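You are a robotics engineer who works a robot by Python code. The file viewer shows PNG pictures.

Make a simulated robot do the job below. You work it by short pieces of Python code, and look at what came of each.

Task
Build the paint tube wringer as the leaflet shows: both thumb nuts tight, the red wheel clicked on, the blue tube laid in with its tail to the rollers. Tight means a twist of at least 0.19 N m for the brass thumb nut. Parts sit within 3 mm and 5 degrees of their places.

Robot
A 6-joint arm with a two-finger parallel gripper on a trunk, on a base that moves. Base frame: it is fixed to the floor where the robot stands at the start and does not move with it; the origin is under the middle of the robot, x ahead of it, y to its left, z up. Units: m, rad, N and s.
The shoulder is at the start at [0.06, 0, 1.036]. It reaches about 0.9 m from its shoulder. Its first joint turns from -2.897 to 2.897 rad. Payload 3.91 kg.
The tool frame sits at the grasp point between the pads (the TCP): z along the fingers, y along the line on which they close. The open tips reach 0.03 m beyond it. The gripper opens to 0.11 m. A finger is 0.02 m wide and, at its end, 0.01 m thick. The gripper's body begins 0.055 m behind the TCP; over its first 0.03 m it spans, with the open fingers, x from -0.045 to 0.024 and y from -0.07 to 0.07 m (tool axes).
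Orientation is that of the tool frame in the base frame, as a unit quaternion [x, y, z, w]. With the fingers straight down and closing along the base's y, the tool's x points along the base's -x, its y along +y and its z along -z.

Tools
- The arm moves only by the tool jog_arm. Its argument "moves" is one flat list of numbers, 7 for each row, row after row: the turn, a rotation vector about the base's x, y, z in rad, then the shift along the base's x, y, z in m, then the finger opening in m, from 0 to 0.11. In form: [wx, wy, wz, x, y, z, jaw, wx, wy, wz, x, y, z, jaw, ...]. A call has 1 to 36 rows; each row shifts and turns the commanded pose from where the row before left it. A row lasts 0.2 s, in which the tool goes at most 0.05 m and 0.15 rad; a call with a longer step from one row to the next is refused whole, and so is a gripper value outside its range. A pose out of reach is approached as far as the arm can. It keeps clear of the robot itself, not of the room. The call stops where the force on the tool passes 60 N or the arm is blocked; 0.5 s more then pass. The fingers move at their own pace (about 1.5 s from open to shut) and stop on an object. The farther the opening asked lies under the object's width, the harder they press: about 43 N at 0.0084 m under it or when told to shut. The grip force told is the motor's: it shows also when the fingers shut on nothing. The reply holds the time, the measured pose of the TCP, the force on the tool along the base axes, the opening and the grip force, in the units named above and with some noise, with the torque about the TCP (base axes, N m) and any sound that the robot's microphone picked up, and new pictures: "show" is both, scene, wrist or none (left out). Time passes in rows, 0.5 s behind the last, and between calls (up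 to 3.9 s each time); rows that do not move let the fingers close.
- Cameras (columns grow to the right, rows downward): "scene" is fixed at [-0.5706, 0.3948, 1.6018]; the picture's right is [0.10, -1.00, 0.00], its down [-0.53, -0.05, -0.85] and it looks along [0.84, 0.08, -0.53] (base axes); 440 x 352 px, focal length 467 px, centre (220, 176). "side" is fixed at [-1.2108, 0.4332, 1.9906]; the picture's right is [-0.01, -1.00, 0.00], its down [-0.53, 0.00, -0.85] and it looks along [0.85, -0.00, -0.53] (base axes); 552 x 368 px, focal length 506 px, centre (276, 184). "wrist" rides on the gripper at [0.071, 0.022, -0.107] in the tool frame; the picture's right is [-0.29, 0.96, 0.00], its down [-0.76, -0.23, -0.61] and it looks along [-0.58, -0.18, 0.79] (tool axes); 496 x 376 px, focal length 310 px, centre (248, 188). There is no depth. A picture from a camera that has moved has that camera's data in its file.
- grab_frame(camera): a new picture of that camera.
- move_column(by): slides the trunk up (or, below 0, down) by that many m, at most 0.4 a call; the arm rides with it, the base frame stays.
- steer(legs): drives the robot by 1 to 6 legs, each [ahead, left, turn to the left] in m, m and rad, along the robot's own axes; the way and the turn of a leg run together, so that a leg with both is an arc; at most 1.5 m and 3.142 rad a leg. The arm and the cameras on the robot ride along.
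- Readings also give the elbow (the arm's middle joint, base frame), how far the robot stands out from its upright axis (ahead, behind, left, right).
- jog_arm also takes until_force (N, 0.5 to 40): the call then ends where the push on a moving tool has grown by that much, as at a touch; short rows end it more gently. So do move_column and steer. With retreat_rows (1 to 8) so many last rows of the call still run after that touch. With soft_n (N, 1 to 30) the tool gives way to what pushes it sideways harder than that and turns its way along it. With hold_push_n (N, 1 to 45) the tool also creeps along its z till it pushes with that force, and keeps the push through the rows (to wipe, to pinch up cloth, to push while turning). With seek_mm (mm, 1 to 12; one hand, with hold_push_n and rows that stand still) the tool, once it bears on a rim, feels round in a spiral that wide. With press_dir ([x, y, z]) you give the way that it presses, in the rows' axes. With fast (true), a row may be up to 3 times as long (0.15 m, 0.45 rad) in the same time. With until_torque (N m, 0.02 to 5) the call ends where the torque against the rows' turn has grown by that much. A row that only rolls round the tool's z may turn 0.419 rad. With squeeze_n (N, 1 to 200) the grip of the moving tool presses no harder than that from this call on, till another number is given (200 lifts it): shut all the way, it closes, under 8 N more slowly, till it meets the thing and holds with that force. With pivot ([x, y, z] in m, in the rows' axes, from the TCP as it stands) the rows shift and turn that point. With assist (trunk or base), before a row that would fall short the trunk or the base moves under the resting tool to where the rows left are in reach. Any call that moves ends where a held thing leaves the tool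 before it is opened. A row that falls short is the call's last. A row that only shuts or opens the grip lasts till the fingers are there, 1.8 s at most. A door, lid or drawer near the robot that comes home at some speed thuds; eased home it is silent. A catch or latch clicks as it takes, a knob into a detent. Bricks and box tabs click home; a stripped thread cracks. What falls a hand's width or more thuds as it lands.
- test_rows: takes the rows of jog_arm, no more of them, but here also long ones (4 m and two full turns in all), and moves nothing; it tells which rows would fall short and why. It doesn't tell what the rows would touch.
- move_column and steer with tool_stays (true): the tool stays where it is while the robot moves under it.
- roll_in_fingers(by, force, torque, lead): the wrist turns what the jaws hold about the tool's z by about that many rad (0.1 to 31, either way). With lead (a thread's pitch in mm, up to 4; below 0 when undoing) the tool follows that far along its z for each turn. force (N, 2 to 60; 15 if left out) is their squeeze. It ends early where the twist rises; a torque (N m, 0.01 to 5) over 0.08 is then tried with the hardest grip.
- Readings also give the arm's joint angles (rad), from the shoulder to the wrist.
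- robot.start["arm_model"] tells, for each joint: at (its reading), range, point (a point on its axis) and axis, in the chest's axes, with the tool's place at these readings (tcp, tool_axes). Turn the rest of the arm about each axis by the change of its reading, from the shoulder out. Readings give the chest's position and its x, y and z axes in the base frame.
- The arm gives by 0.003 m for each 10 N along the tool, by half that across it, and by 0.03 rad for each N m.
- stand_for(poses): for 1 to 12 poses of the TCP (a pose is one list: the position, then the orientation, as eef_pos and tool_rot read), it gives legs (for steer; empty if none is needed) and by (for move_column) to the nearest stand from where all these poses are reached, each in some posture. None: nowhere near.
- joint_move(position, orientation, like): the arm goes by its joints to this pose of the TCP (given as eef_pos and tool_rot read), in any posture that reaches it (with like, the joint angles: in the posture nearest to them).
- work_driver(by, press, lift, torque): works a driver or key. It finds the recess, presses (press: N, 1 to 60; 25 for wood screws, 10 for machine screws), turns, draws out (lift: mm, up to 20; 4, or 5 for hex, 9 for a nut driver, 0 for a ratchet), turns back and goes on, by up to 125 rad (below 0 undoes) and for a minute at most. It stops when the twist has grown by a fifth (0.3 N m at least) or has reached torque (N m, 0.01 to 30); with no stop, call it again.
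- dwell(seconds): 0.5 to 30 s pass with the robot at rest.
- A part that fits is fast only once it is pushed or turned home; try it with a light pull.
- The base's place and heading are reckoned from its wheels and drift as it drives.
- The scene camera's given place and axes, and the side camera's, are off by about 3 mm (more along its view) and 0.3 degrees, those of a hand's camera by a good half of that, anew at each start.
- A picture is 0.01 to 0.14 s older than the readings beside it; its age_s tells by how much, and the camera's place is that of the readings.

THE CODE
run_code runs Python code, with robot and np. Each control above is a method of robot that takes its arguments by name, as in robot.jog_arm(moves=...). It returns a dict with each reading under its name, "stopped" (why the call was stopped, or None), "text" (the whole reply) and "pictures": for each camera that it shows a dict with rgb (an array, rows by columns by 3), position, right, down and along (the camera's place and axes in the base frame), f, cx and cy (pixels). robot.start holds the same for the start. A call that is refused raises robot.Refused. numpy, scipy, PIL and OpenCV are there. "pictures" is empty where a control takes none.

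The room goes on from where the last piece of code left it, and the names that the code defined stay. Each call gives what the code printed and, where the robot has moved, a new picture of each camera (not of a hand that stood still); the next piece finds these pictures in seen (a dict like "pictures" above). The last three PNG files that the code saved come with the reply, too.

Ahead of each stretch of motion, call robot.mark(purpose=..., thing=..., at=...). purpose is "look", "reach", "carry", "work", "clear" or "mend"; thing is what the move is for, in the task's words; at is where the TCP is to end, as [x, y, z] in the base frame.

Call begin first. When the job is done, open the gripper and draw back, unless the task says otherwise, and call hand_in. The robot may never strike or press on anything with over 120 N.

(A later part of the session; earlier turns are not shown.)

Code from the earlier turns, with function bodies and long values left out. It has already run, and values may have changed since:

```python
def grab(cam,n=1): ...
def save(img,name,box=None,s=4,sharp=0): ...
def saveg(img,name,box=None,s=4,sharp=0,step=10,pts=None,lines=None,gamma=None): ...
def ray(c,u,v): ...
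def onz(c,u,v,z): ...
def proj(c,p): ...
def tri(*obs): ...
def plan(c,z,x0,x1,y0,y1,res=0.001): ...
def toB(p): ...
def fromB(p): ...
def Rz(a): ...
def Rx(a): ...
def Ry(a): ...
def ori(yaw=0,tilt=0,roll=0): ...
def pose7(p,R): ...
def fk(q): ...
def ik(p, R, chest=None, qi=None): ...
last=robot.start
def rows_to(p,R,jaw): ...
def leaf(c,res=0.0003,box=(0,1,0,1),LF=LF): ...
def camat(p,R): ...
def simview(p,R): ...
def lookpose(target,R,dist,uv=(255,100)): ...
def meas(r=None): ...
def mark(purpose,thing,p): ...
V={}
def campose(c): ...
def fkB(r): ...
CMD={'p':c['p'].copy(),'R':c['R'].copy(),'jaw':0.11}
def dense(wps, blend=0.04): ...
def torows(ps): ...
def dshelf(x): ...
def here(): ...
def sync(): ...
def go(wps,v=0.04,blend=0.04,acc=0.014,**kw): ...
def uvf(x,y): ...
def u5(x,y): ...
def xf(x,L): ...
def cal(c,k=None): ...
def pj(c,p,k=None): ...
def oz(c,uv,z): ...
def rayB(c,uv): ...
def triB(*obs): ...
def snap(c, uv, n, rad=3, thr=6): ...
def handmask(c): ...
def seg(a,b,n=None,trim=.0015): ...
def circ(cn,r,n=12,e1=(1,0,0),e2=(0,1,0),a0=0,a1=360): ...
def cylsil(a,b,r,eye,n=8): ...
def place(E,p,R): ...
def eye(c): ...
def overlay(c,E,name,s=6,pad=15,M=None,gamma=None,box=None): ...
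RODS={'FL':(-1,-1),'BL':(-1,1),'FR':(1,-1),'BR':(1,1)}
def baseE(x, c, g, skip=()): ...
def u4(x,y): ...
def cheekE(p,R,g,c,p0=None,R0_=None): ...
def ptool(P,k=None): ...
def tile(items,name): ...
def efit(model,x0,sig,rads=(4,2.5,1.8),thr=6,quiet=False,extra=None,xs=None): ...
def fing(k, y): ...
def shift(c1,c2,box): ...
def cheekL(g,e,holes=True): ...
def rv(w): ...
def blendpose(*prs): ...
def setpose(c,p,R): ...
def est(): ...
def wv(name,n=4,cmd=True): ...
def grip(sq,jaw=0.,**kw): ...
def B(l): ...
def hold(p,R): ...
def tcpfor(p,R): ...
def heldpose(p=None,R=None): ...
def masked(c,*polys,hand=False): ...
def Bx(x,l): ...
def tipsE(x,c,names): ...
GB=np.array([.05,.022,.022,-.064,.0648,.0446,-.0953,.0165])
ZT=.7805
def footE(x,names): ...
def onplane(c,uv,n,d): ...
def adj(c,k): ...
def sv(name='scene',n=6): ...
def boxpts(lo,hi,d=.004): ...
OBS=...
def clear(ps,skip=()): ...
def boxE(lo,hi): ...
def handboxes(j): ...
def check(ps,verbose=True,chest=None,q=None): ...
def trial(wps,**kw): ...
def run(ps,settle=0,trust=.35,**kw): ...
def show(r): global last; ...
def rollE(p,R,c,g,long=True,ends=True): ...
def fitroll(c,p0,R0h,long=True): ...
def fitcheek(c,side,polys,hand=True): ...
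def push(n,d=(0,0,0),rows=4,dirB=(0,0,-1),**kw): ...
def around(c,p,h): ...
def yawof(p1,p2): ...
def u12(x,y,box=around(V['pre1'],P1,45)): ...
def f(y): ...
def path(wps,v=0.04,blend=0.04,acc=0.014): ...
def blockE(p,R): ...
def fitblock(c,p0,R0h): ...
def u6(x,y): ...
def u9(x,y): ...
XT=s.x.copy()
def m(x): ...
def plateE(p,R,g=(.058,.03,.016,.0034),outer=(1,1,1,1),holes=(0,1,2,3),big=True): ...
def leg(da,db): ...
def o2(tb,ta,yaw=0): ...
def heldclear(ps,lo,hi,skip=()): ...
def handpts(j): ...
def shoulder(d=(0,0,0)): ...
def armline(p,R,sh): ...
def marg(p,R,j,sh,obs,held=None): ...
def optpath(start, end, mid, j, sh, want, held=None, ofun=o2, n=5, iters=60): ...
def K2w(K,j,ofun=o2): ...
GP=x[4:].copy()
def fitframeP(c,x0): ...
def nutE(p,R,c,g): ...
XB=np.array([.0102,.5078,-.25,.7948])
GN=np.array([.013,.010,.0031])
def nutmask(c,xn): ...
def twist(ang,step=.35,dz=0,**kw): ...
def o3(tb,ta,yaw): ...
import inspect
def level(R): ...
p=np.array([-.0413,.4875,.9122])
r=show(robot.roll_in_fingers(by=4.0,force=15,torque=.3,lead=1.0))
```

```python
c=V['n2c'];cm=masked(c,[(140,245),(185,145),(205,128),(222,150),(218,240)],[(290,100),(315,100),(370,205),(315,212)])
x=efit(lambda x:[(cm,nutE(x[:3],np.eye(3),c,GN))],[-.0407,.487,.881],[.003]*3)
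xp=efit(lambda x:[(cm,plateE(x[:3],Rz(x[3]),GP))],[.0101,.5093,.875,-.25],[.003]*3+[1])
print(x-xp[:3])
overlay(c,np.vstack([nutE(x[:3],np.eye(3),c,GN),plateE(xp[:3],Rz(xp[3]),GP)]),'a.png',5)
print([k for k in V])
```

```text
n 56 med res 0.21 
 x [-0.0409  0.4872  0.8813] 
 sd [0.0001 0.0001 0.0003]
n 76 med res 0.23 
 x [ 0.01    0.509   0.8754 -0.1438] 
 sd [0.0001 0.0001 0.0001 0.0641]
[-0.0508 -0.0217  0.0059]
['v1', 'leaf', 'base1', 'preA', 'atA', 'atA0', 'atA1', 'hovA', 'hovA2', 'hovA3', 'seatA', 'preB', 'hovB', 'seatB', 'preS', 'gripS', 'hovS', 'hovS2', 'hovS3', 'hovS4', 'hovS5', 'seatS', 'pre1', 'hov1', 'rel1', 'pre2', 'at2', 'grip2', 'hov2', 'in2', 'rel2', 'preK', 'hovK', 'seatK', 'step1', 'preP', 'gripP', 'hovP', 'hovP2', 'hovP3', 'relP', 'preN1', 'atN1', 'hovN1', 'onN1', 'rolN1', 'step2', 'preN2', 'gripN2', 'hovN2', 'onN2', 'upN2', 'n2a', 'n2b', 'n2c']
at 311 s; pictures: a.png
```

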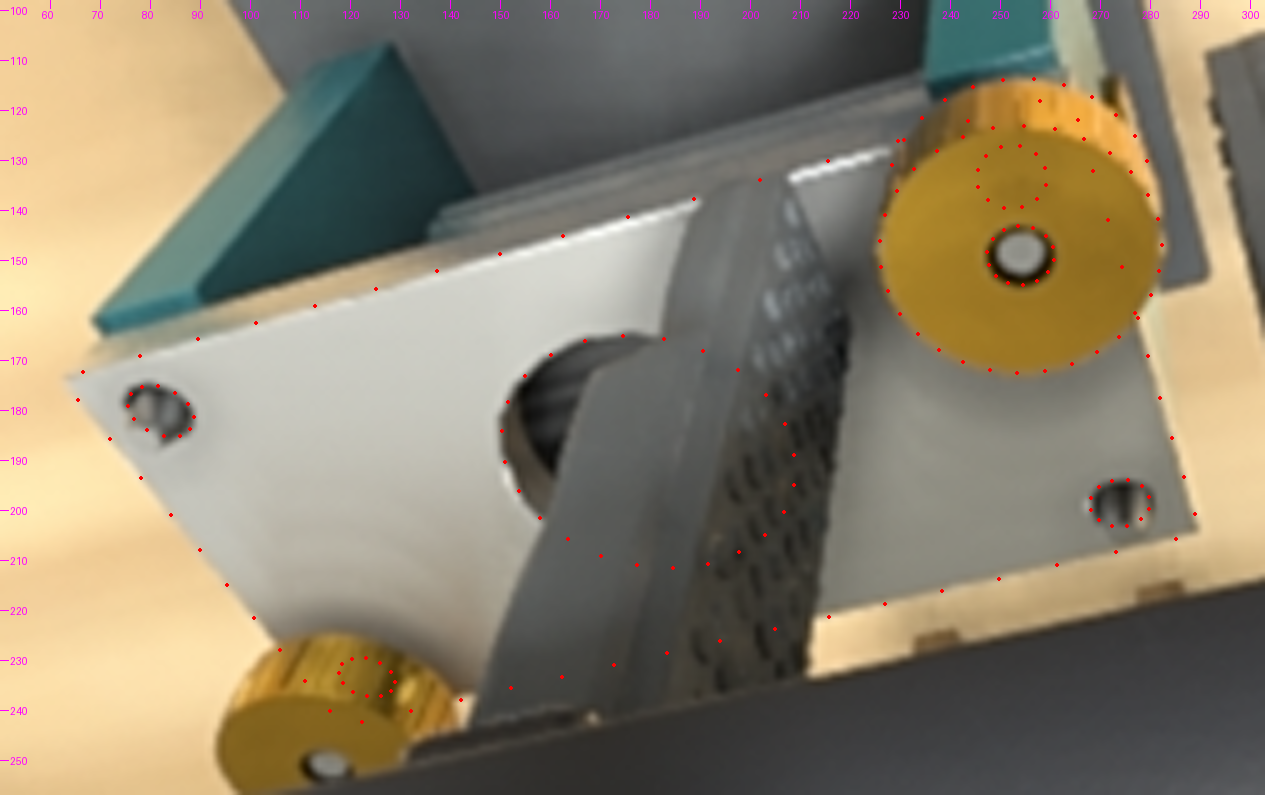

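```python
r=show(robot.roll_in_fingers(by=4.0,force=15,torque=.3,lead=1.0));print(r['text'][-300:]);print(r['joint angles'])
CMD['p'],CMD['R']=est();CMD['jaw']=r['opening']
```

```text
t 333.3 p [-0.0413  0.4878  0.9078] F [-0.   0.9  0.6] T [-0.04 -0.01  0.03] open 0.038 grip 0.0 stop the twist at the wrist rose to the torque asked for {'mean force': [-0.62, 0.36, 0.26], 'fingers rolled': 3.229, 'strokes': 5}
, heading: [-0.0231, 0.1341, 0.481]
stands out: [0.453, 0.296, 0.296, 0.296]
chest position: [-0.0242, 0.1359, 0.8173]
chest axes: [[0.8854, 0.4648, -0.0003], [-0.4648, 0.8854, -0.0006], [0.0, 0.0006, 1.0]]
fingers rolled: 3.229
strokes: 5
stopped: the twist at the wrist rose to the torque asked for
[-0.194, 0.147, 0.0, 1.541, -0.002, 1.466, 0.017]
at 333 s; pictures: scene, wrist, side
```

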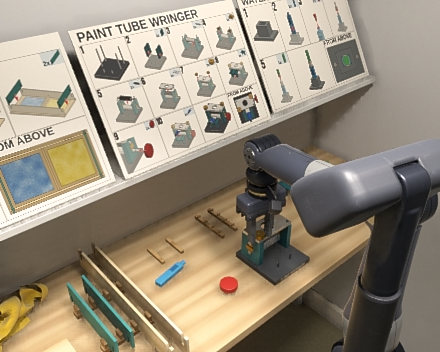

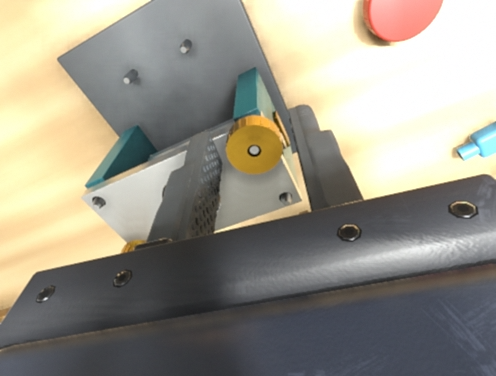

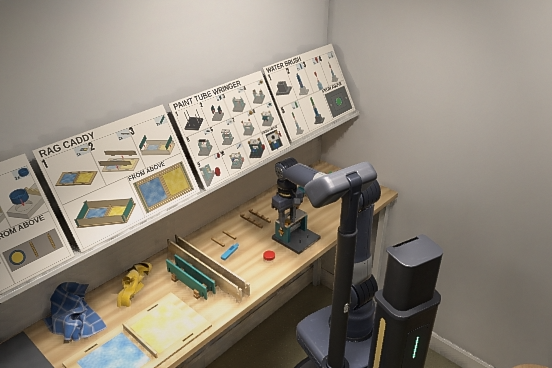

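```python
c=wv('n2d',8,cmd=False);cm=masked(c,[(140,245),(185,145),(205,128),(226,150),(218,240)],[(285,100),(315,100),(370,205),(310,212)])
x=efit(lambda x:[(cm,nutE(x[:3],np.eye(3),c,GN))],[-.0407,.487,.881],[.003]*3)
xp=efit(lambda x:[(cm,plateE(x[:3],Rz(x[3]),GP))],[.0101,.5093,.875,-.25],[.003]*3+[1],rads=(6,4,2.5,1.8))
print(x-xp[:3])
xb=efit(lambda x:[(cm,baseE(x,c,GB,skip=list(RODS)))],[.0101,.5093,-.25,.7948],[.003,.003,1,.001])
overlay(c,np.vstack([nutE(x[:3],np.eye(3),c,GN),plateE(xp[:3],Rz(xp[3]),GP),baseE(xb,c,GB,skip=list(RODS))]),'a.png',5)
print({k:(v.shape,v.min(0),v.max(0)) for k,v in OBS.items()})
```

```text
n 53 med res 0.19 
 x [-0.0414  0.4875  0.8806] 
 sd [0.0001 0.0001 0.0003]
n 54 med res 0.21 
 x [ 0.0093  0.5091  0.8752 -0.2141] 
 sd [0.0001 0.0001 0.0001 0.0693]
[-0.0508 -0.0215  0.0054]
n 46 med res 0.25 
 x [ 0.0085  0.5094 -0.1418  0.7949] 
 sd [0.0001 0.0001 0.0878 0.0002]
{'cheeks': ((1564, 3), array([-0.0487,  0.4767,  0.7945]), array([0.0655, 0.5411, 0.8665])), 'rods': ((80, 3), array([-0.0447,  0.4837,  0.8665]), array([0.0615, 0.5341, 0.8895])), 'base': ((2644, 3), array([-0.057 ,  0.4137,  0.7815]), array([0.0736, 0.5541, 0.7945])), 'steel': ((384, 3), array([-0.0297,  0.4948,  0.8065]), array([0.0914, 0.523 , 0.8345])), 'tray': ((368, 3), array([0.238 , 0.6292, 0.79  ]), array([0.309 , 0.6825, 0.822 ])), 'brush': ((836, 3), array([0.34, 0.62, 0.78]), array([0.44 , 0.652, 0.853])), 'black': ((320, 3), array([-0.0297,  0.4948,  0.8355]), array([0.0465, 0.523 , 0.8635])), 'plate': ((986, 3), array([-0.0497,  0.4797,  0.8665]), array([0.0665, 0.5381, 0.8745])), 'wheel': ((482, 3), array([-0.18 ,  0.455,  0.785]), array([-0.128,  0.505,  0.803])), 'nut1': ((170, 3), array([0.047, 0.516, 0.876]), array([0.074, 0.543, 0.892])), 'boards':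 ((5056, 3), array([-0.45,  0.39,  0.8 ]), array([-0.328,  0.79 ,  0.845]))}
at 333 s; pictures: a.png
```

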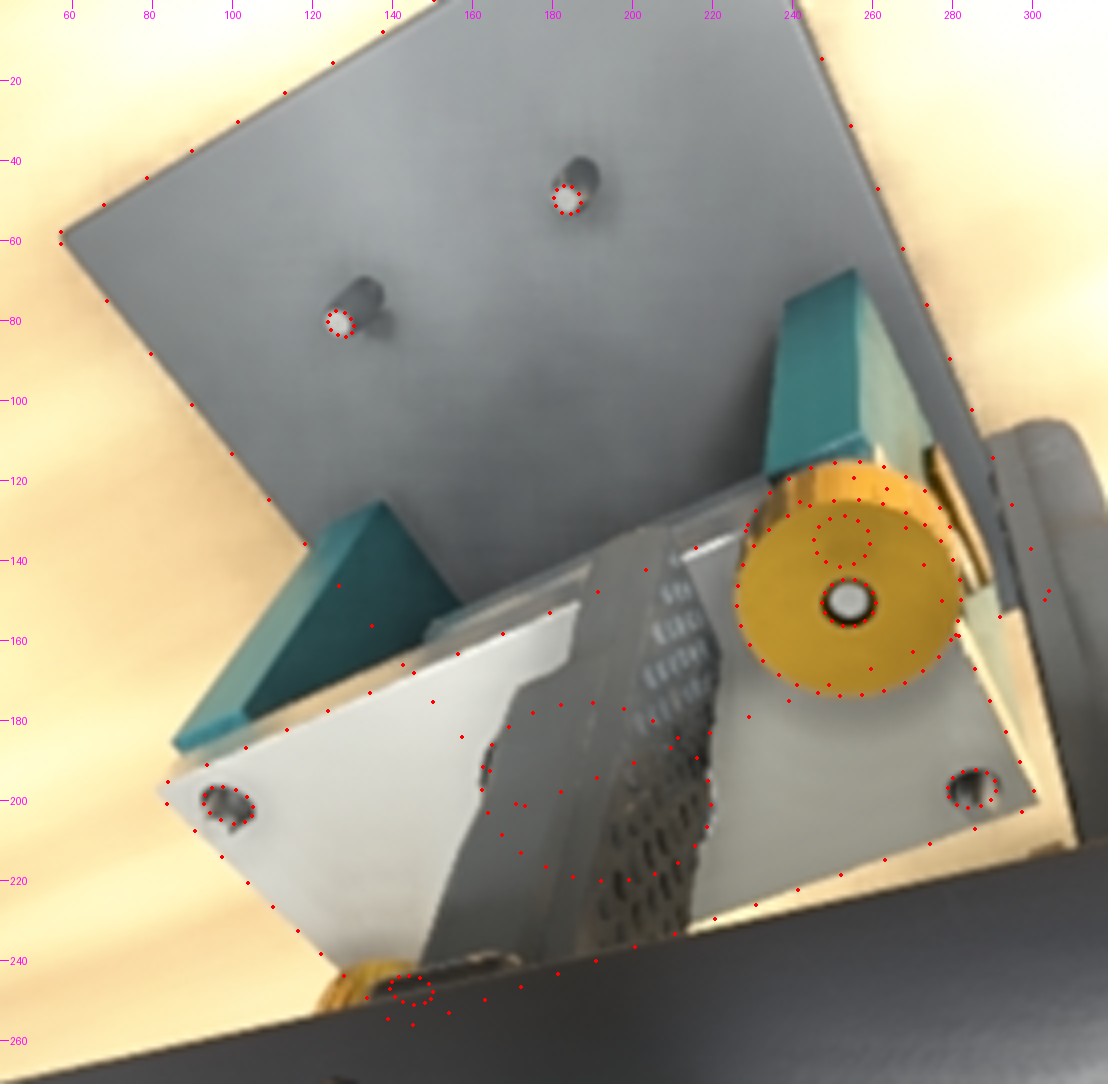

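```python
saveg(V['leaf']['rgb'],'a.png',None,3,step=0)
pT=np.array([.2735,.6558,.81])
its=[]
for k,c in V.items():
    u,v=pj(c,pT)
    if 20<u<476 and 10<v<230 and (pT-eye(c))@toB(np.array(c['along']))>0: print(k,u,v,np.linalg.norm(pT-eye(c)),eye(c));its.append(k)
print(XT)
```

```text
v1 267.17155316066186 186.67657031605114 0.47806469435025595 [0.1266 0.4058 1.1901]
hovA 33.76090170407031 202.71940138909952 0.47728839217670715 [-0.062   0.402   1.0354]
hovA2 31.694519544752893 207.4295952964167 0.47168963818355547 [-0.0611  0.4041  1.0273]
hovA3 32.53501702957348 210.03674138512292 0.4737300739361681 [-0.0633  0.4022  1.026 ]
preB 418.8977183443159 111.50674929279893 0.2599219069755852 [0.2368 0.4507 0.9653]
hovB 102.87844651423521 184.56970227497484 0.41394986583941484 [0.0391 0.4005 1.0363]
pre2 28.13322122352332 126.54353605362368 0.14929276259705568 [0.1556 0.609  0.8887]
hov2 92.85198576502245 195.894669293126 0.3937217534130205 [0.0394 0.3809 0.9669]
step1 386.65563116938335 129.67832281059827 0.33550262281712356 [0.0996 0.5044 1.0537]
hovP 420.2536267526069 210.0709765948219 0.43794621930737604 [-0.0916  0.5283  1.0155]
hovP2 422.60250568057756 214.19782569128225 0.4349806214721969 [-0.0909  0.5282  1.0103]
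[0.2735 0.6558 1.0777 0.0334 0.0244 0.818 ]
at 333 s; pictures: a.png
```

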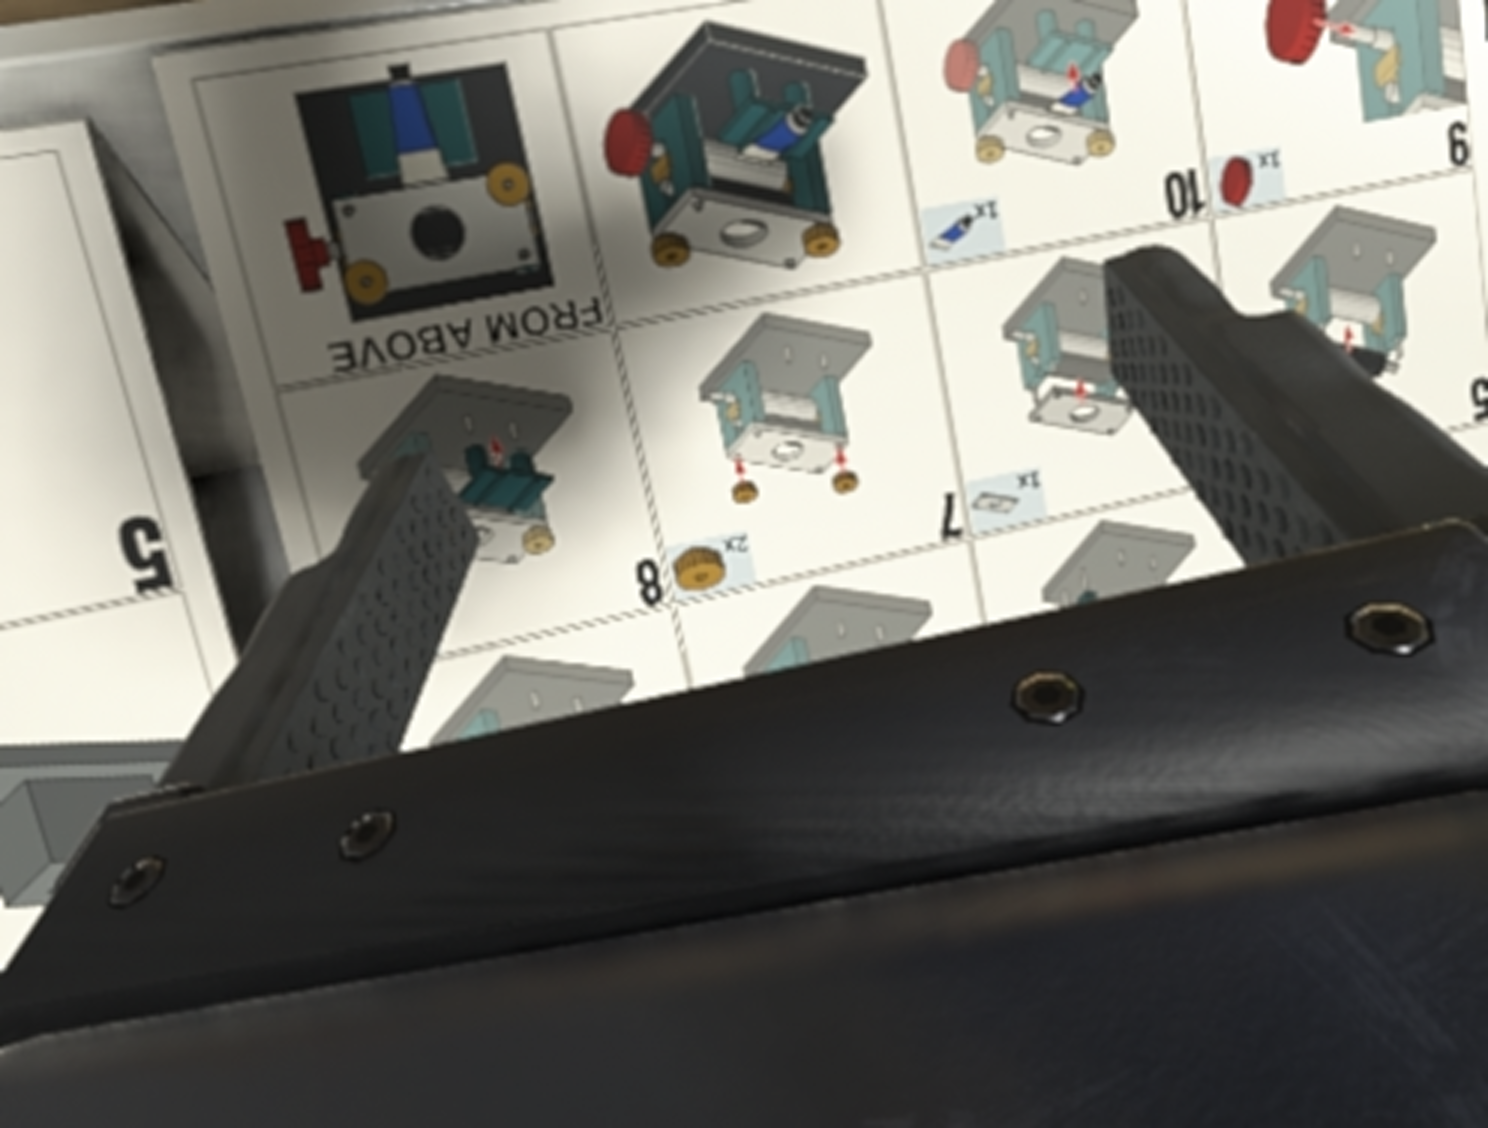

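```python
tile([(V['pre2'],(0,20,140,230),5,.7),(V['preB'],around(V['preB'],pT,70),6,.7)],'a.png')
im=V['leaf']['rgb'][::-1,::-1].copy()
saveg(im,'b.png',(190,260,420,376),6,step=0,gamma=.7)
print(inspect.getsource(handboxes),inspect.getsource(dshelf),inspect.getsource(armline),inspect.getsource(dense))
```

```text
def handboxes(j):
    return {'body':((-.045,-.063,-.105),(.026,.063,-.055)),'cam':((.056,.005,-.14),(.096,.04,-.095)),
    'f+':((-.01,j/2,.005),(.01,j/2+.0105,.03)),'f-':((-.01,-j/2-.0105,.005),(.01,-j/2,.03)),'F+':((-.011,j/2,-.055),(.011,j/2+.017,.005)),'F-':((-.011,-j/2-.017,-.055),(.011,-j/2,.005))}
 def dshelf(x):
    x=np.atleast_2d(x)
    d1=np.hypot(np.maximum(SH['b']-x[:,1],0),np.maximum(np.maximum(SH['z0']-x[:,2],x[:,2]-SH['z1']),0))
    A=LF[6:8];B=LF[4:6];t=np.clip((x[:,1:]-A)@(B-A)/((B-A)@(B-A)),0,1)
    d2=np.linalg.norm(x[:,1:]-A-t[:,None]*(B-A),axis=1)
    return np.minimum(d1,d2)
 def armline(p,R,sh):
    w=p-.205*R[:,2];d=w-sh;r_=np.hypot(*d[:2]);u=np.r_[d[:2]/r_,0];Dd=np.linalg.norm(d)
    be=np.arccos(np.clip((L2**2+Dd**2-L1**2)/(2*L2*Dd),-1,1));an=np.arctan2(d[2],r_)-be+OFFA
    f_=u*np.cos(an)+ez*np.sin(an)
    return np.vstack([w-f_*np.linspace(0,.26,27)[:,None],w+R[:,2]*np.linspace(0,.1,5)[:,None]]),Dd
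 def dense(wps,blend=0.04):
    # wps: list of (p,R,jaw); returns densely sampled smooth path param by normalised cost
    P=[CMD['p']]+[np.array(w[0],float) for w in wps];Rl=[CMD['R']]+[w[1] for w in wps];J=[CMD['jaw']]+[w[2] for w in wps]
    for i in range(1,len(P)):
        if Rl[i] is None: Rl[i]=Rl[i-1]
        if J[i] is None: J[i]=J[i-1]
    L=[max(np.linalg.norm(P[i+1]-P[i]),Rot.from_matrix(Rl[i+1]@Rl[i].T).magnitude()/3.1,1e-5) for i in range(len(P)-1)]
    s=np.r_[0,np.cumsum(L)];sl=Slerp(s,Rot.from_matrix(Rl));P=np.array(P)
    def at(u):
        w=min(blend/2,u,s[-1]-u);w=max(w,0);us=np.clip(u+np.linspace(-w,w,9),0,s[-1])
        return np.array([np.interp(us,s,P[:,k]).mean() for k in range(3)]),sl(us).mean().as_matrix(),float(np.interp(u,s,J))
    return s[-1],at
at 333 s; pictures: a.png, b.png
```

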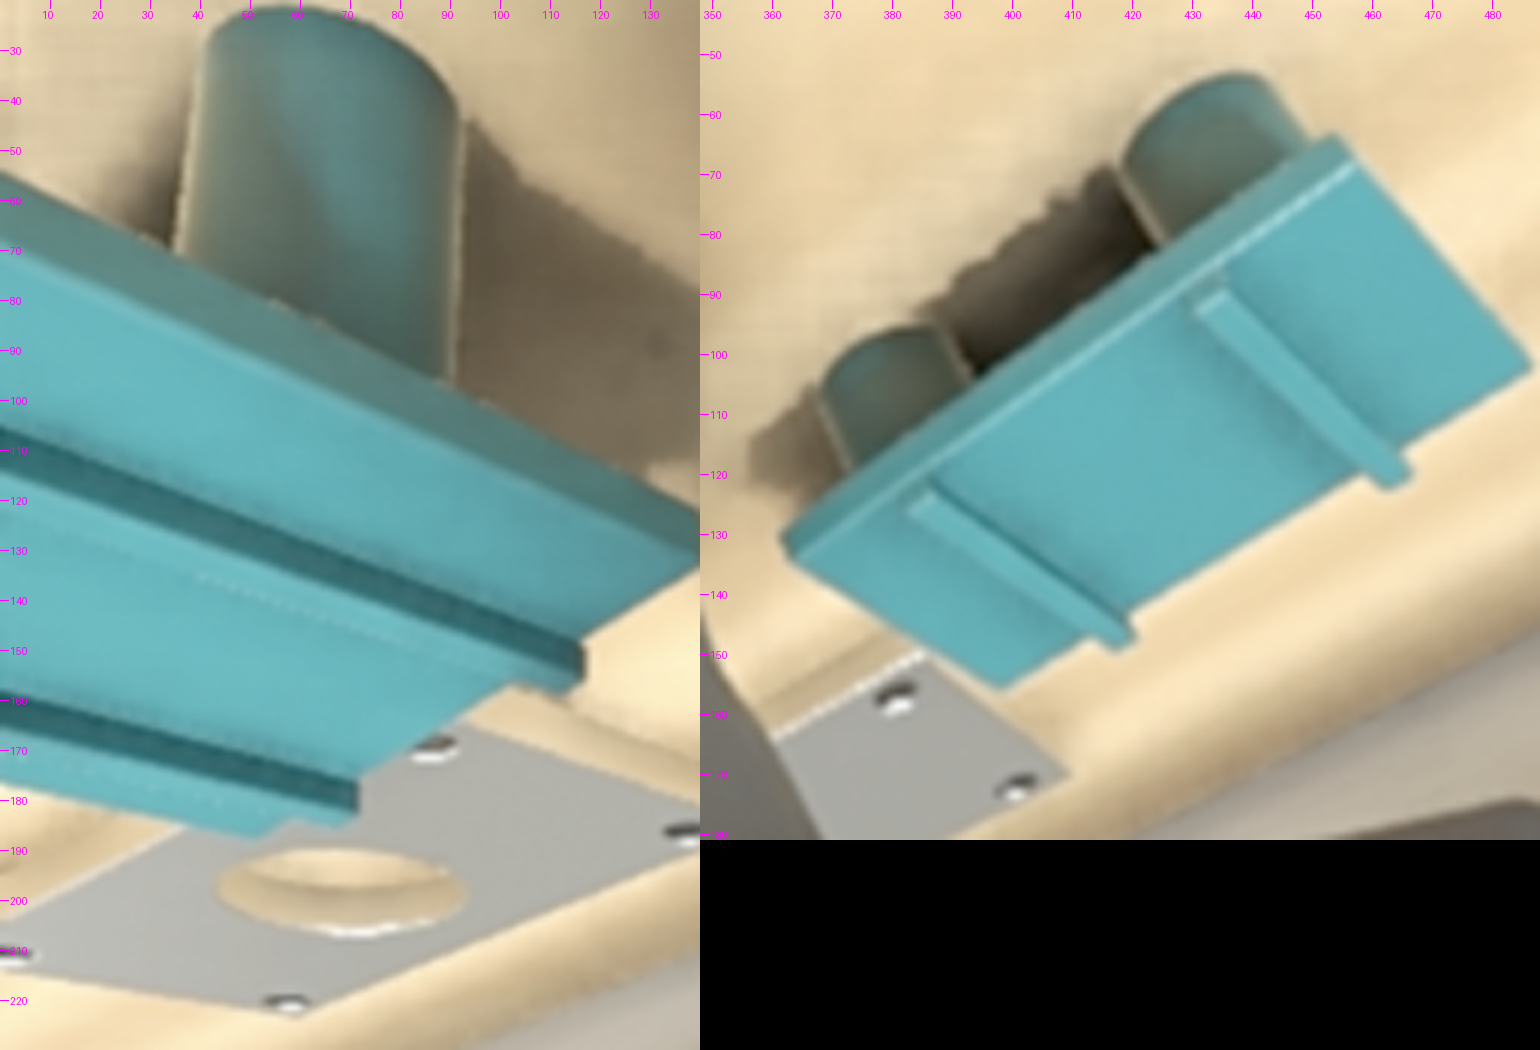

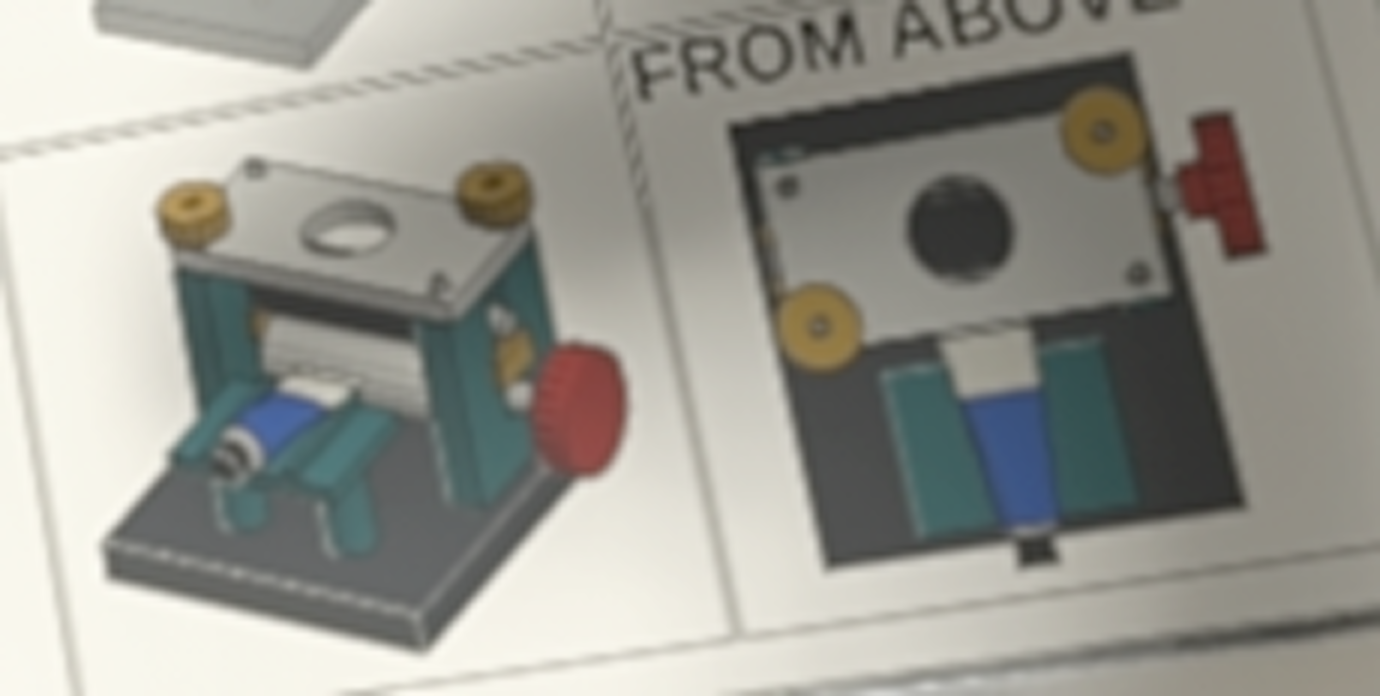

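```python
XB=np.array([.0093,.5092,-.2,.7948])
OBS['nut2']=OBS['nut1']+np.array([-.1008,-.0425,0])
def trayg(c,t,yaw,dz=.015):
    R=ori(yaw,t);return np.array(c)-dz*R[:,2],R
for t in (25,30,35,40):
    pg,Rg=trayg((.2735,.6565,.8155),t,1.1)
    pp,Rp=trayg(B((0,-.064,.035)),t,-.2)
    print(t,pg,pp)
    for p,R in((pg,Rg),(pp,Rp),(pp+[0,0,.03],Rp)):
        q,e,_=ik(p,R,qi=np.array(last['joint angles']));print('  ',q.round(2),round(e,4));check([(p,R,.085)])
```

```text
25 [0.2736 0.6502 0.8291] [0.0091 0.4389 0.8434]
   [ 0.38  0.78 -0.    0.95  0.32  1.1  -0.83] 0.0
rows 1 shelf 0.038 wall 0.137 bench 0.0172 ikerr 0.0000 elbow 0.95 q5 1.10..1.10 q6 -0.83..-0.83 dq 0.85
   clear {'tray': ('f-', 7.5), 'brush': ('f-', 13.4)}
   [ 0.1  -0.11  0.    2.04  0.24  0.82 -0.56] 0.0
rows 1 shelf 0.197 wall 0.349 bench 0.0315 ikerr 0.0000 elbow 2.04 q5 0.82..0.82 q6 -0.56..-0.56 dq 0.64
   clear {'cheeks': ('f-', 16.4), 'base': ('f+', 17.5), 'nut2': ('body', 26.4)}
   [ 0.1  -0.14 -0.    1.97  0.22  0.93 -0.53] 0.0
rows 1 shelf 0.183 wall 0.349 bench 0.0615 ikerr 0.0000 elbow 1.97 q5 0.93..0.93 q6 -0.53..-0.53 dq 0.55
   clear {'cheeks': ('f-', 16.3), 'rods': ('f-', 27.9), 'plate': ('f-', 24.3), 'nut2': ('f+', 22.3)}
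30 [0.2736 0.649  0.8285] [0.0091 0.4377 0.8428]
   [ 0.4   0.75 -0.    1.03  0.42  1.   -0.91] 0.0
rows 1 shelf 0.052 wall 0.136 bench 0.0170 ikerr 0.0000 elbow 1.03 q5 1.00..1.00 q6 -0.91..-0.91 dq 0.93
   clear {'tray': ('f-', 7.5), 'brush': ('f-', 13.4)}
   [ 0.13 -0.14 -0.    2.09  0.34  0.74 -0.66] 0.0
rows 1 shelf 0.211 wall 0.348 bench 0.0313 ikerr 0.0000 elbow 2.09 q5 0.74..0.74 q6 -0.66..-0.66 dq 0.73
   clear {'cheeks': ('f-', 15.5), 'base': ('f-', 17.4)}
   [ 0.13 -0.18 -0.    2.03  0.31  0.84 -0.62] 0.0
rows 1 shelf 0.193 wall 0.348 bench 0.0613 ikerr 0.0000 elbow 2.03 q5 0.84..0.84 q6 -0.62..-0.62 dq 0.63
   clear {'cheeks': ('f-', 15.6), 'rods': ('f-', 26.8), 'plate': ('f-', 23.4), 'nut2': ('f+', 22.5)}
35 [0.2737 0.6479 0.8278] [0.009  0.4366 0.8421]
   [ 0.42  0.73 -0.    1.1   0.53  0.92 -1.01] 0.0
rows 1 shelf 0.069 wall 0.136 bench 0.0170 ikerr 0.0000 elbow 1.10 q5 0.92..0.92 q6 -1.01..-1.01 dq 1.03
   clear {'tray': ('f-', 7.5), 'brush': ('f-', 13.4)}
   [ 0.17 -0.17 -0.    2.15  0.46  0.66 -0.8 ] 0.0
rows 1 shelf 0.221 wall 0.348 bench 0.0313 ikerr 0.0000 elbow 2.15 q5 0.66..0.66 q6 -0.80..-0.80 dq 0.81
   clear {'cheeks': ('f-', 14.9), 'base': ('f-', 17.3)}
   [ 0.17 -0.21 -0.    2.08  0.41  0.77 -0.72] 0.0
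rows 1 shelf 0.203 wall 0.348 bench 0.0613 ikerr 0.0000 elbow 2.08 q5 0.77..0.77 q6 -0.72..-0.72 dq 0.74
   clear {'cheeks': ('f-', 14.9), 'rods': ('f-', 25.6), 'plate': ('f-', 22.2), 'nut2': ('f+', 22.3)}
40 [0.2737 0.6469 0.827 ] [0.009  0.4356 0.8413]
   [ 0.44  0.71 -0.    1.17  0.66  0.85 -1.13] 0.0
rows 1 shelf 0.087 wall 0.135 bench 0.0171 ikerr 0.0000 elbow 1.17 q5 0.85..0.85 q6 -1.13..-1.13 dq 1.15
   clear {'tray': ('f-', 7.5), 'brush': ('F-', 13.3)}
   [ 0.21 -0.19 -0.    2.2   0.63  0.6  -0.97] 0.0
rows 1 shelf 0.231 wall 0.347 bench 0.0314 ikerr 0.0000 elbow 2.20 q5 0.60..0.60 q6 -0.97..-0.97 dq 0.98
   clear {'cheeks': ('f-', 14.5), 'base': ('f+', 17.4)}
   [ 0.21 -0.24  0.    2.14  0.54  0.7  -0.86] 0.0
rows 1 shelf 0.212 wall 0.347 bench 0.0614 ikerr 0.0000 elbow 2.14 q5 0.70..0.70 q6 -0.86..-0.86 dq 0.88
   clear {'cheeks': ('f-', 14.4), 'rods': ('f-', 24.4), 'plate': ('f-', 21.0), 'nut2': ('f+', 22.0)}
at 333 s; pictures: none, as the robot has not moved
```

```python
pg,Rg=trayg((.2735,.6565,.8155),35,1.1)
pre=pg-.045*Rg[:,2]
p0=CMD['p'].copy()
wps=[(p0+[0,0,.045],None,.045),((.11,.515,.945),ori(-4,15),.085),(pg-.085*Rg[:,2],Rg,.085),(pre,Rg,.085)]
ps=trial(wps,v=.042,blend=.04)
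clear(ps[3:])
print(robot.test_rows(moves=sum(torows(ps),[]))['text'])
mark('reach','teal tray',pg)
r=run(ps,settle=3)
c=wv('preT',6)
```

```text
rows 15 shelf 0.055 wall 0.162 bench 0.0538 ikerr 0.0000 elbow 1.12 q5 0.99..1.57 q6 -1.01..0.02 dq 0.14
   clear {'cheeks': ('f+', 26.6), 'rods': ('f+', 16.2), 'tray': ('f+', 14.5), 'plate': ('f-', 16.5), 'nut1': ('f+', 15.5), 'nut2': ('f-', 4.0)}
   clear {'rods': ('f+', 23.3), 'tray': ('f+', 14.5), 'nut1': ('f+', 15.5)}
every row is in reach
t 337.5 p [0.2754 0.6216 0.8637] F [ 0.3  0.6 -0.3] T [ 0.01  0.01 -0.02] open 0.0846 grip 0.0 stop None {'mean force': [0.21, -0.23, -0.04]}
   est [0.2757 0.6218 0.8639] err mm [ 1.5 -0.3 -0.7] rot deg [ 0.1  -0.16  0.2 ]
at 337 s; pictures: scene, wrist, side
```

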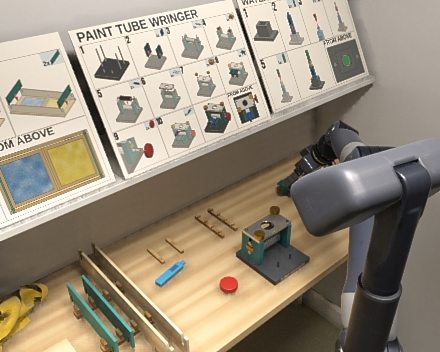

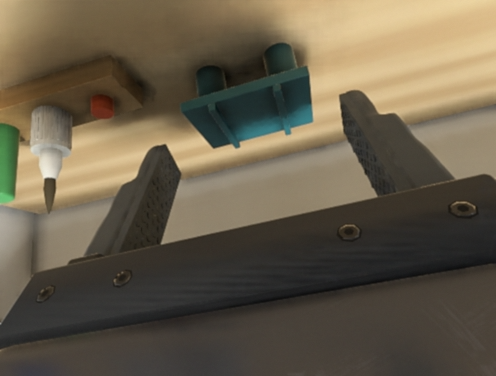

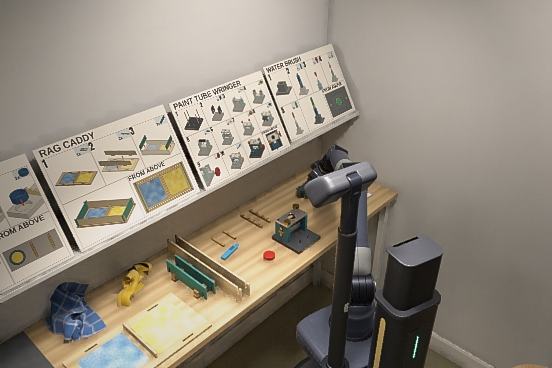

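```python
def trayE(p,R,c,g,rails=True):
    hl,hw,H,th,lr,ly,xi,xo,rh=g;e=(eye(c)-p)@R
    E=[seg((-hl,-hw,H-th),(hl,-hw,H-th),16),seg((-hl,-hw,H),(hl,-hw,H),12)]
    E+=[seg((-hl,hw,H),(-xo-.003,hw,H),4),seg((xo+.003,hw,H),(hl,hw,H),4),seg((-xi+.003,hw,H),(xi-.003,hw,H),6)]
    for i in(-1,1):
        E.append(seg((i*hl,-hw,H),(i*hl,hw,H),10))
        if i*e[0]>hl: E.append(seg((i*hl,-hw,H-th),(i*hl,hw,H-th),10))
        else: E.append(seg((i*hl,-hw,H-th),(i*hl,-hw,H),2,.001))
        cn=np.array([i*.022,ly,0]);a=np.degrees(np.arctan2(e[1]-ly,e[0]-cn[0]))
        L=np.vstack([cylsil(cn,cn+[0,0,.024],lr,e,10),circ(cn,lr,12,a0=a-80,a1=a+80)])
        t=(H-th-L[:,2])/(e[2]-L[:,2]);q=L[:,:3]+(e-L[:,:3])*t[:,None]
        E.append(L[(np.abs(q[:,0])>hl+.002)|(np.abs(q[:,1])>hw+.002)])
        if rails:
            E.append(seg((i*xi,hw,H+rh),(i*xo,hw,H+rh),2,.001))
            for xx,sgn in((i*xi,-i),(i*xo,i)):
                E.append(seg((xx,-hw,H+rh),(xx,hw,H+rh),6,.004))
    return place(np.vstack(E),p,R)
GT0=[.0334,.0244,.0375,.005,.009,0,.0155,.0185,.004]
cs3=[masked(V['preT'],hand=True),masked(V['preB'],hand=True),masked(V['pre2'],hand=True)]
def mT(x): return [(c,trayE(np.array([x[0],x[1],x[2]])+o,Rz(x[3]),c,x[4:13])) for c,o in zip(cs3,(np.zeros(3),x[13:16],x[16:19]))]
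x=efit(mT,[.2735,.6565,ZT,1.1]+GT0+[0]*6,[.003,.003,.0007,1]+[.001]*9+[.002,.002,.001]*2,rads=(5,4,2.5,1.8,1.5),thr=3)
for (c,E),n in zip(mT(x),'abc'): overlay(c,E,n+'.png',7,gamma=.7)
```

```text
Traceback (most recent call last):
  File "code124", line 21, in <module>
    x=efit(mT,[.2735,.6565,ZT,1.1]+GT0+[0]*6,[.003,.003,.0007,1]+[.001]*9+[.002,.002,.001]*2,rads=(5,4,2.5,1.8,1.5),thr=3)
  File "code26", line 15, in efit
    s=least_squares(f,(x-x0)/sig,loss='soft_l1',f_scale=.35);x=x0+s.x*sig
  File "code26", line 14, in f
    return np.concatenate([((pj(it[0],it[1][:,:3],it[2] if len(it)>2 else None)-q)*n).sum(1)[ok] for it,(q,n,ok) in zip(model(xx),M)]+([extra(xx)] if extra else [])+[y*.3])
                             ~~~~~~~~~~~~~~~~~~~~~~~~~~~~~~~~~~~~~~~~~~~~~~~~~~^~
ValueError: operands could not be broadcast together with shapes (138,2) (139,2)
at 337 s; pictures: none, as the robot has not moved
```

```python
def trayE(p,R,c,g,ref=None,rails=True):
    hl,hw,H,th,lr,ly,xi,xo,rh=g;e=(eye(c)-p)@R;E=[];K=[]
    def add(x,k=True): E.append(x);K.append(np.ones(len(x),bool)&k)
    add(seg((-hl,-hw,H-th),(hl,-hw,H-th),16));add(seg((-hl,-hw,H),(hl,-hw,H),12))
    add(seg((-hl,hw,H),(-xo-.003,hw,H),4));add(seg((xo+.003,hw,H),(hl,hw,H),4));add(seg((-xi+.003,hw,H),(xi-.003,hw,H),6))
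    for i in(-1,1):
        add(seg((i*hl,-hw,H),(i*hl,hw,H),10));add(seg((i*hl,-hw,H-th),(i*hl,hw,H-th),10),i*e[0]>hl);add(seg((i*hl,-hw,H-th),(i*hl,-hw,H),2,.001),i*e[0]<=hl)
        cn=np.array([i*.022,ly,0]);a=np.degrees(np.arctan2(e[1]-ly,e[0]-cn[0]))
        L=np.vstack([cylsil(cn,cn+[0,0,.024],lr,e,10),circ(cn,lr,12,a0=a-80,a1=a+80)])
        t=(H-th-L[:,2])/(e[2]-L[:,2]);q=L[:,:3]+(e-L[:,:3])*t[:,None]
        add(L,(np.abs(q[:,0])>hl+.002)|(np.abs(q[:,1])>hw+.002))
        add(seg((i*xi,hw,H+rh),(i*xo,hw,H+rh),2,.001),rails)
        for xx in(i*xi,i*xo): add(seg((xx,-hw,H+rh),(xx,hw,H+rh),6,.004),rails and (e[0]-xx)*(xx-i*(xi+xo)/2)>0)
    K=np.concatenate(K)
    if ref is not None: K=ref.setdefault('K',K)
    return place(np.vstack(E)[K],p,R)
cs3=[masked(V['preT'],hand=True),masked(V['preB'],hand=True),masked(V['pre2'],hand=True)]
def mT(x): return [(c,trayE(np.array([x[0],x[1],x[2]])+o,Rz(x[3]),c,x[4:13],c)) for c,o in zip(cs3,(np.zeros(3),x[13:16],x[16:19]))]
x=efit(mT,[.2735,.6565,ZT,1.1]+GT0+[0]*6,[.003,.003,.0007,1]+[.001]*9+[.002,.002,.001]*2,rads=(5,4,2.5,1.8,1.5),thr=3)
for (c,E),n in zip(mT(x),'abc'): overlay(c,E,n+'.png',7,gamma=.7)
```

```text
n 328 med res 0.16 
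 x [ 0.2745  0.6603  0.7786  1.0811  0.0341  0.0251  0.0375  0.0052  0.0092  0.0001  0.0154  0.019   0.0041 -0.0002 -0.0009 -0.0014  0.0002 -0.0028  0.0006] 
 sd [0.     0.0003 0.0003 0.0599 0.0001 0.0001 0.0001 0.0001 0.     0.0001 0.0001 0.0001 0.0001 0.0001 0.0002 0.0002 0.0002 0.0003 0.0001]
at 337 s; pictures: a.png, b.png, c.png
```

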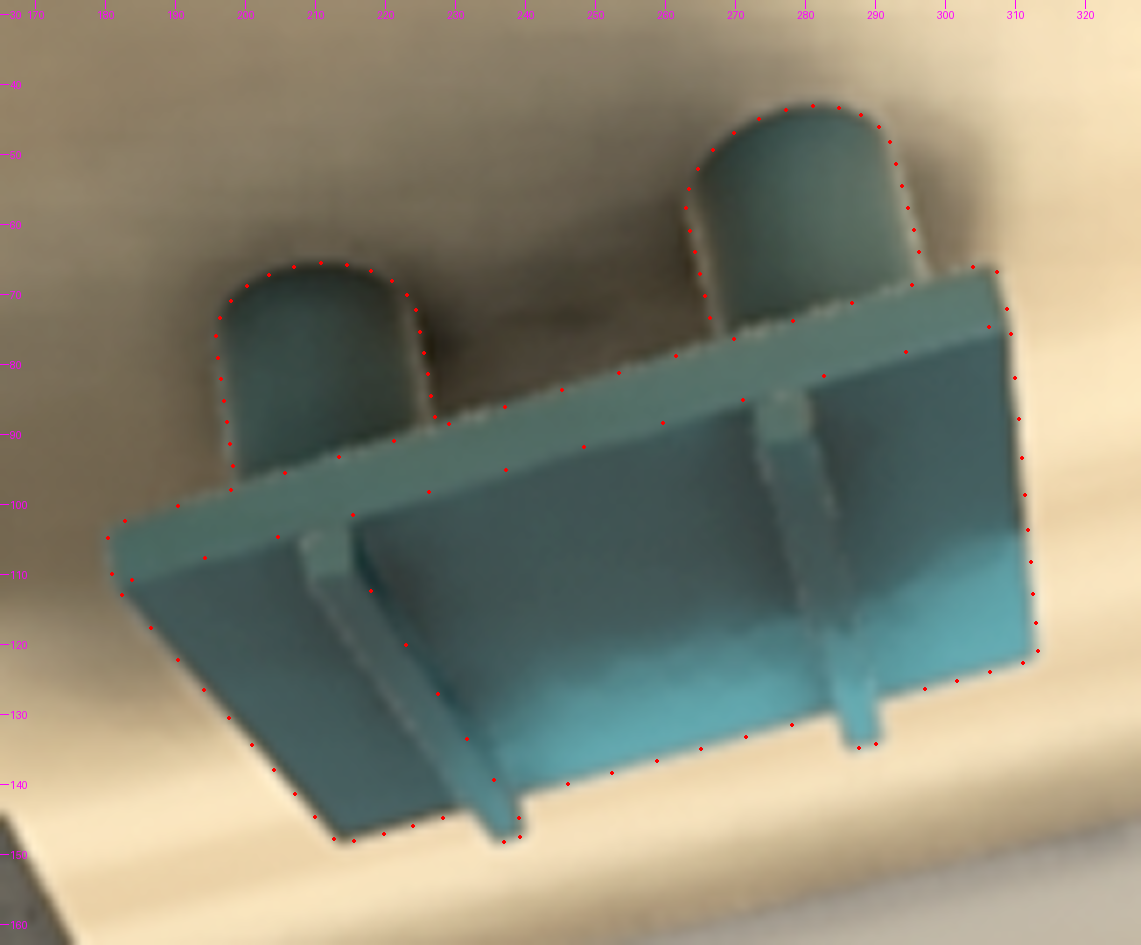

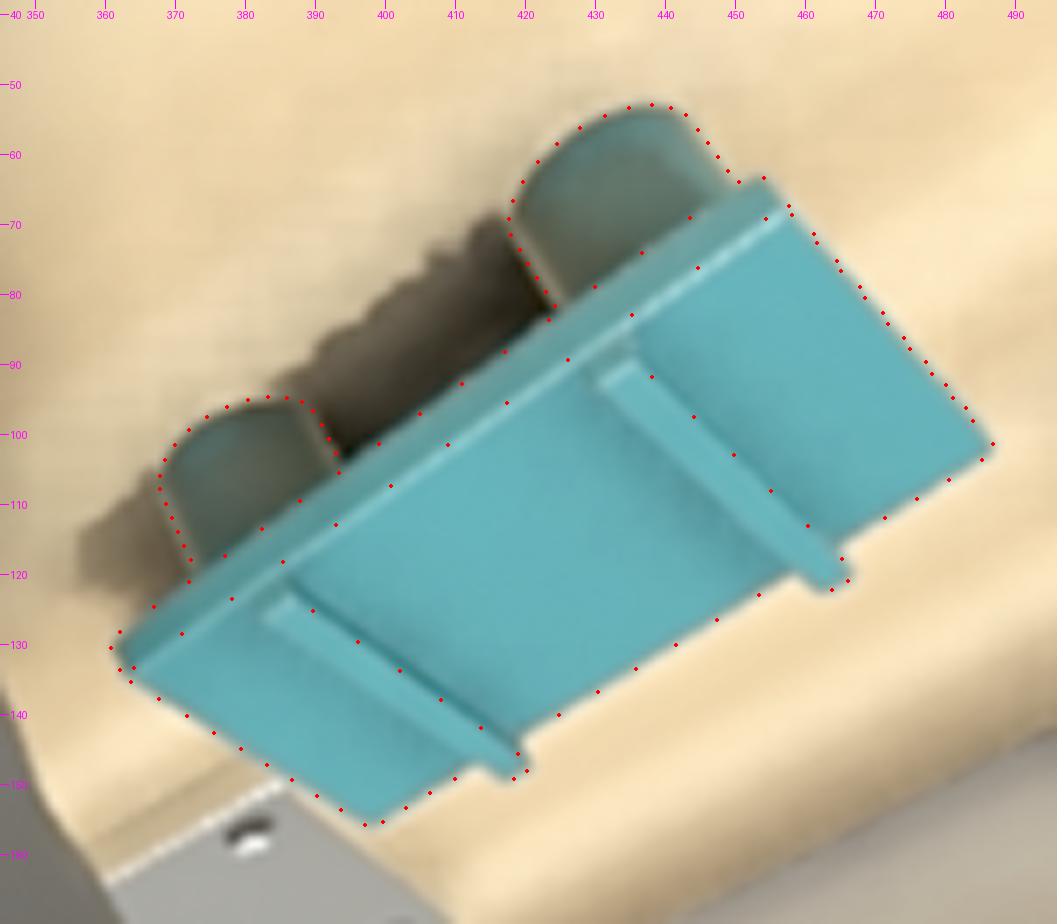

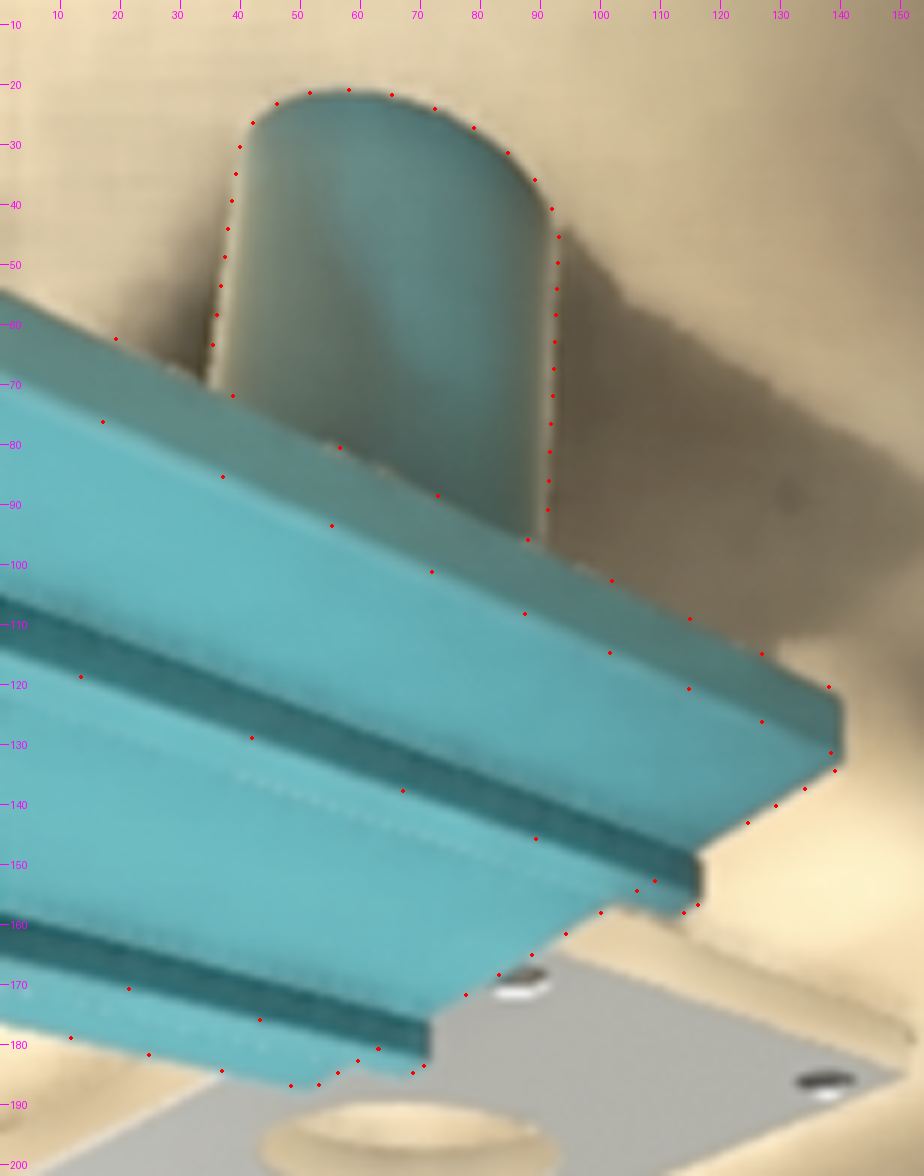

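```python
GT=x[4:13].copy();GT[5]=0
pg,Rg=trayg((.2745,.659,.8148),35,1.1)
mark('reach','teal tray',pg)
r=go([(pg,Rg,.080)],v=.02,settle=2)
r=grip(25)
c=wv('gripT',6)
```

```text
rows 5 shelf 0.060 wall 0.133 bench 0.0163 ikerr 0.0000 elbow 1.09 q5 0.92..0.97 q6 -1.01..-1.01 dq 0.03
   clear {'tray': ('F+', 4.0), 'brush': ('F-', 14.3)}
t 338.9 p [0.2743 0.6523 0.8263] F [0.3 0.1 0.2] T [-0.04 -0.01  0.05] open 0.0816 grip 0.0 stop None {'mean force': [-0.14, 0.18, -0.18]}
   est [0.2743 0.6516 0.8265] err mm [-0.4  1.2 -0.6] rot deg [-0.12 -0.08  0.2 ]
t 340.1 p [0.2742 0.652  0.8267] F [-1.2 -1.   2.5] T [ 0.01  0.02 -0.04] open 0.0676 grip 25.1 stop None {'mean force': [0.27, -0.24, 0.99]}
   est [0.2744 0.6511 0.8267] err mm [-0.1  0.3 -0.1] rot deg [-0.14  0.1   0.13]
at 340 s; pictures: scene, wrist, side
```

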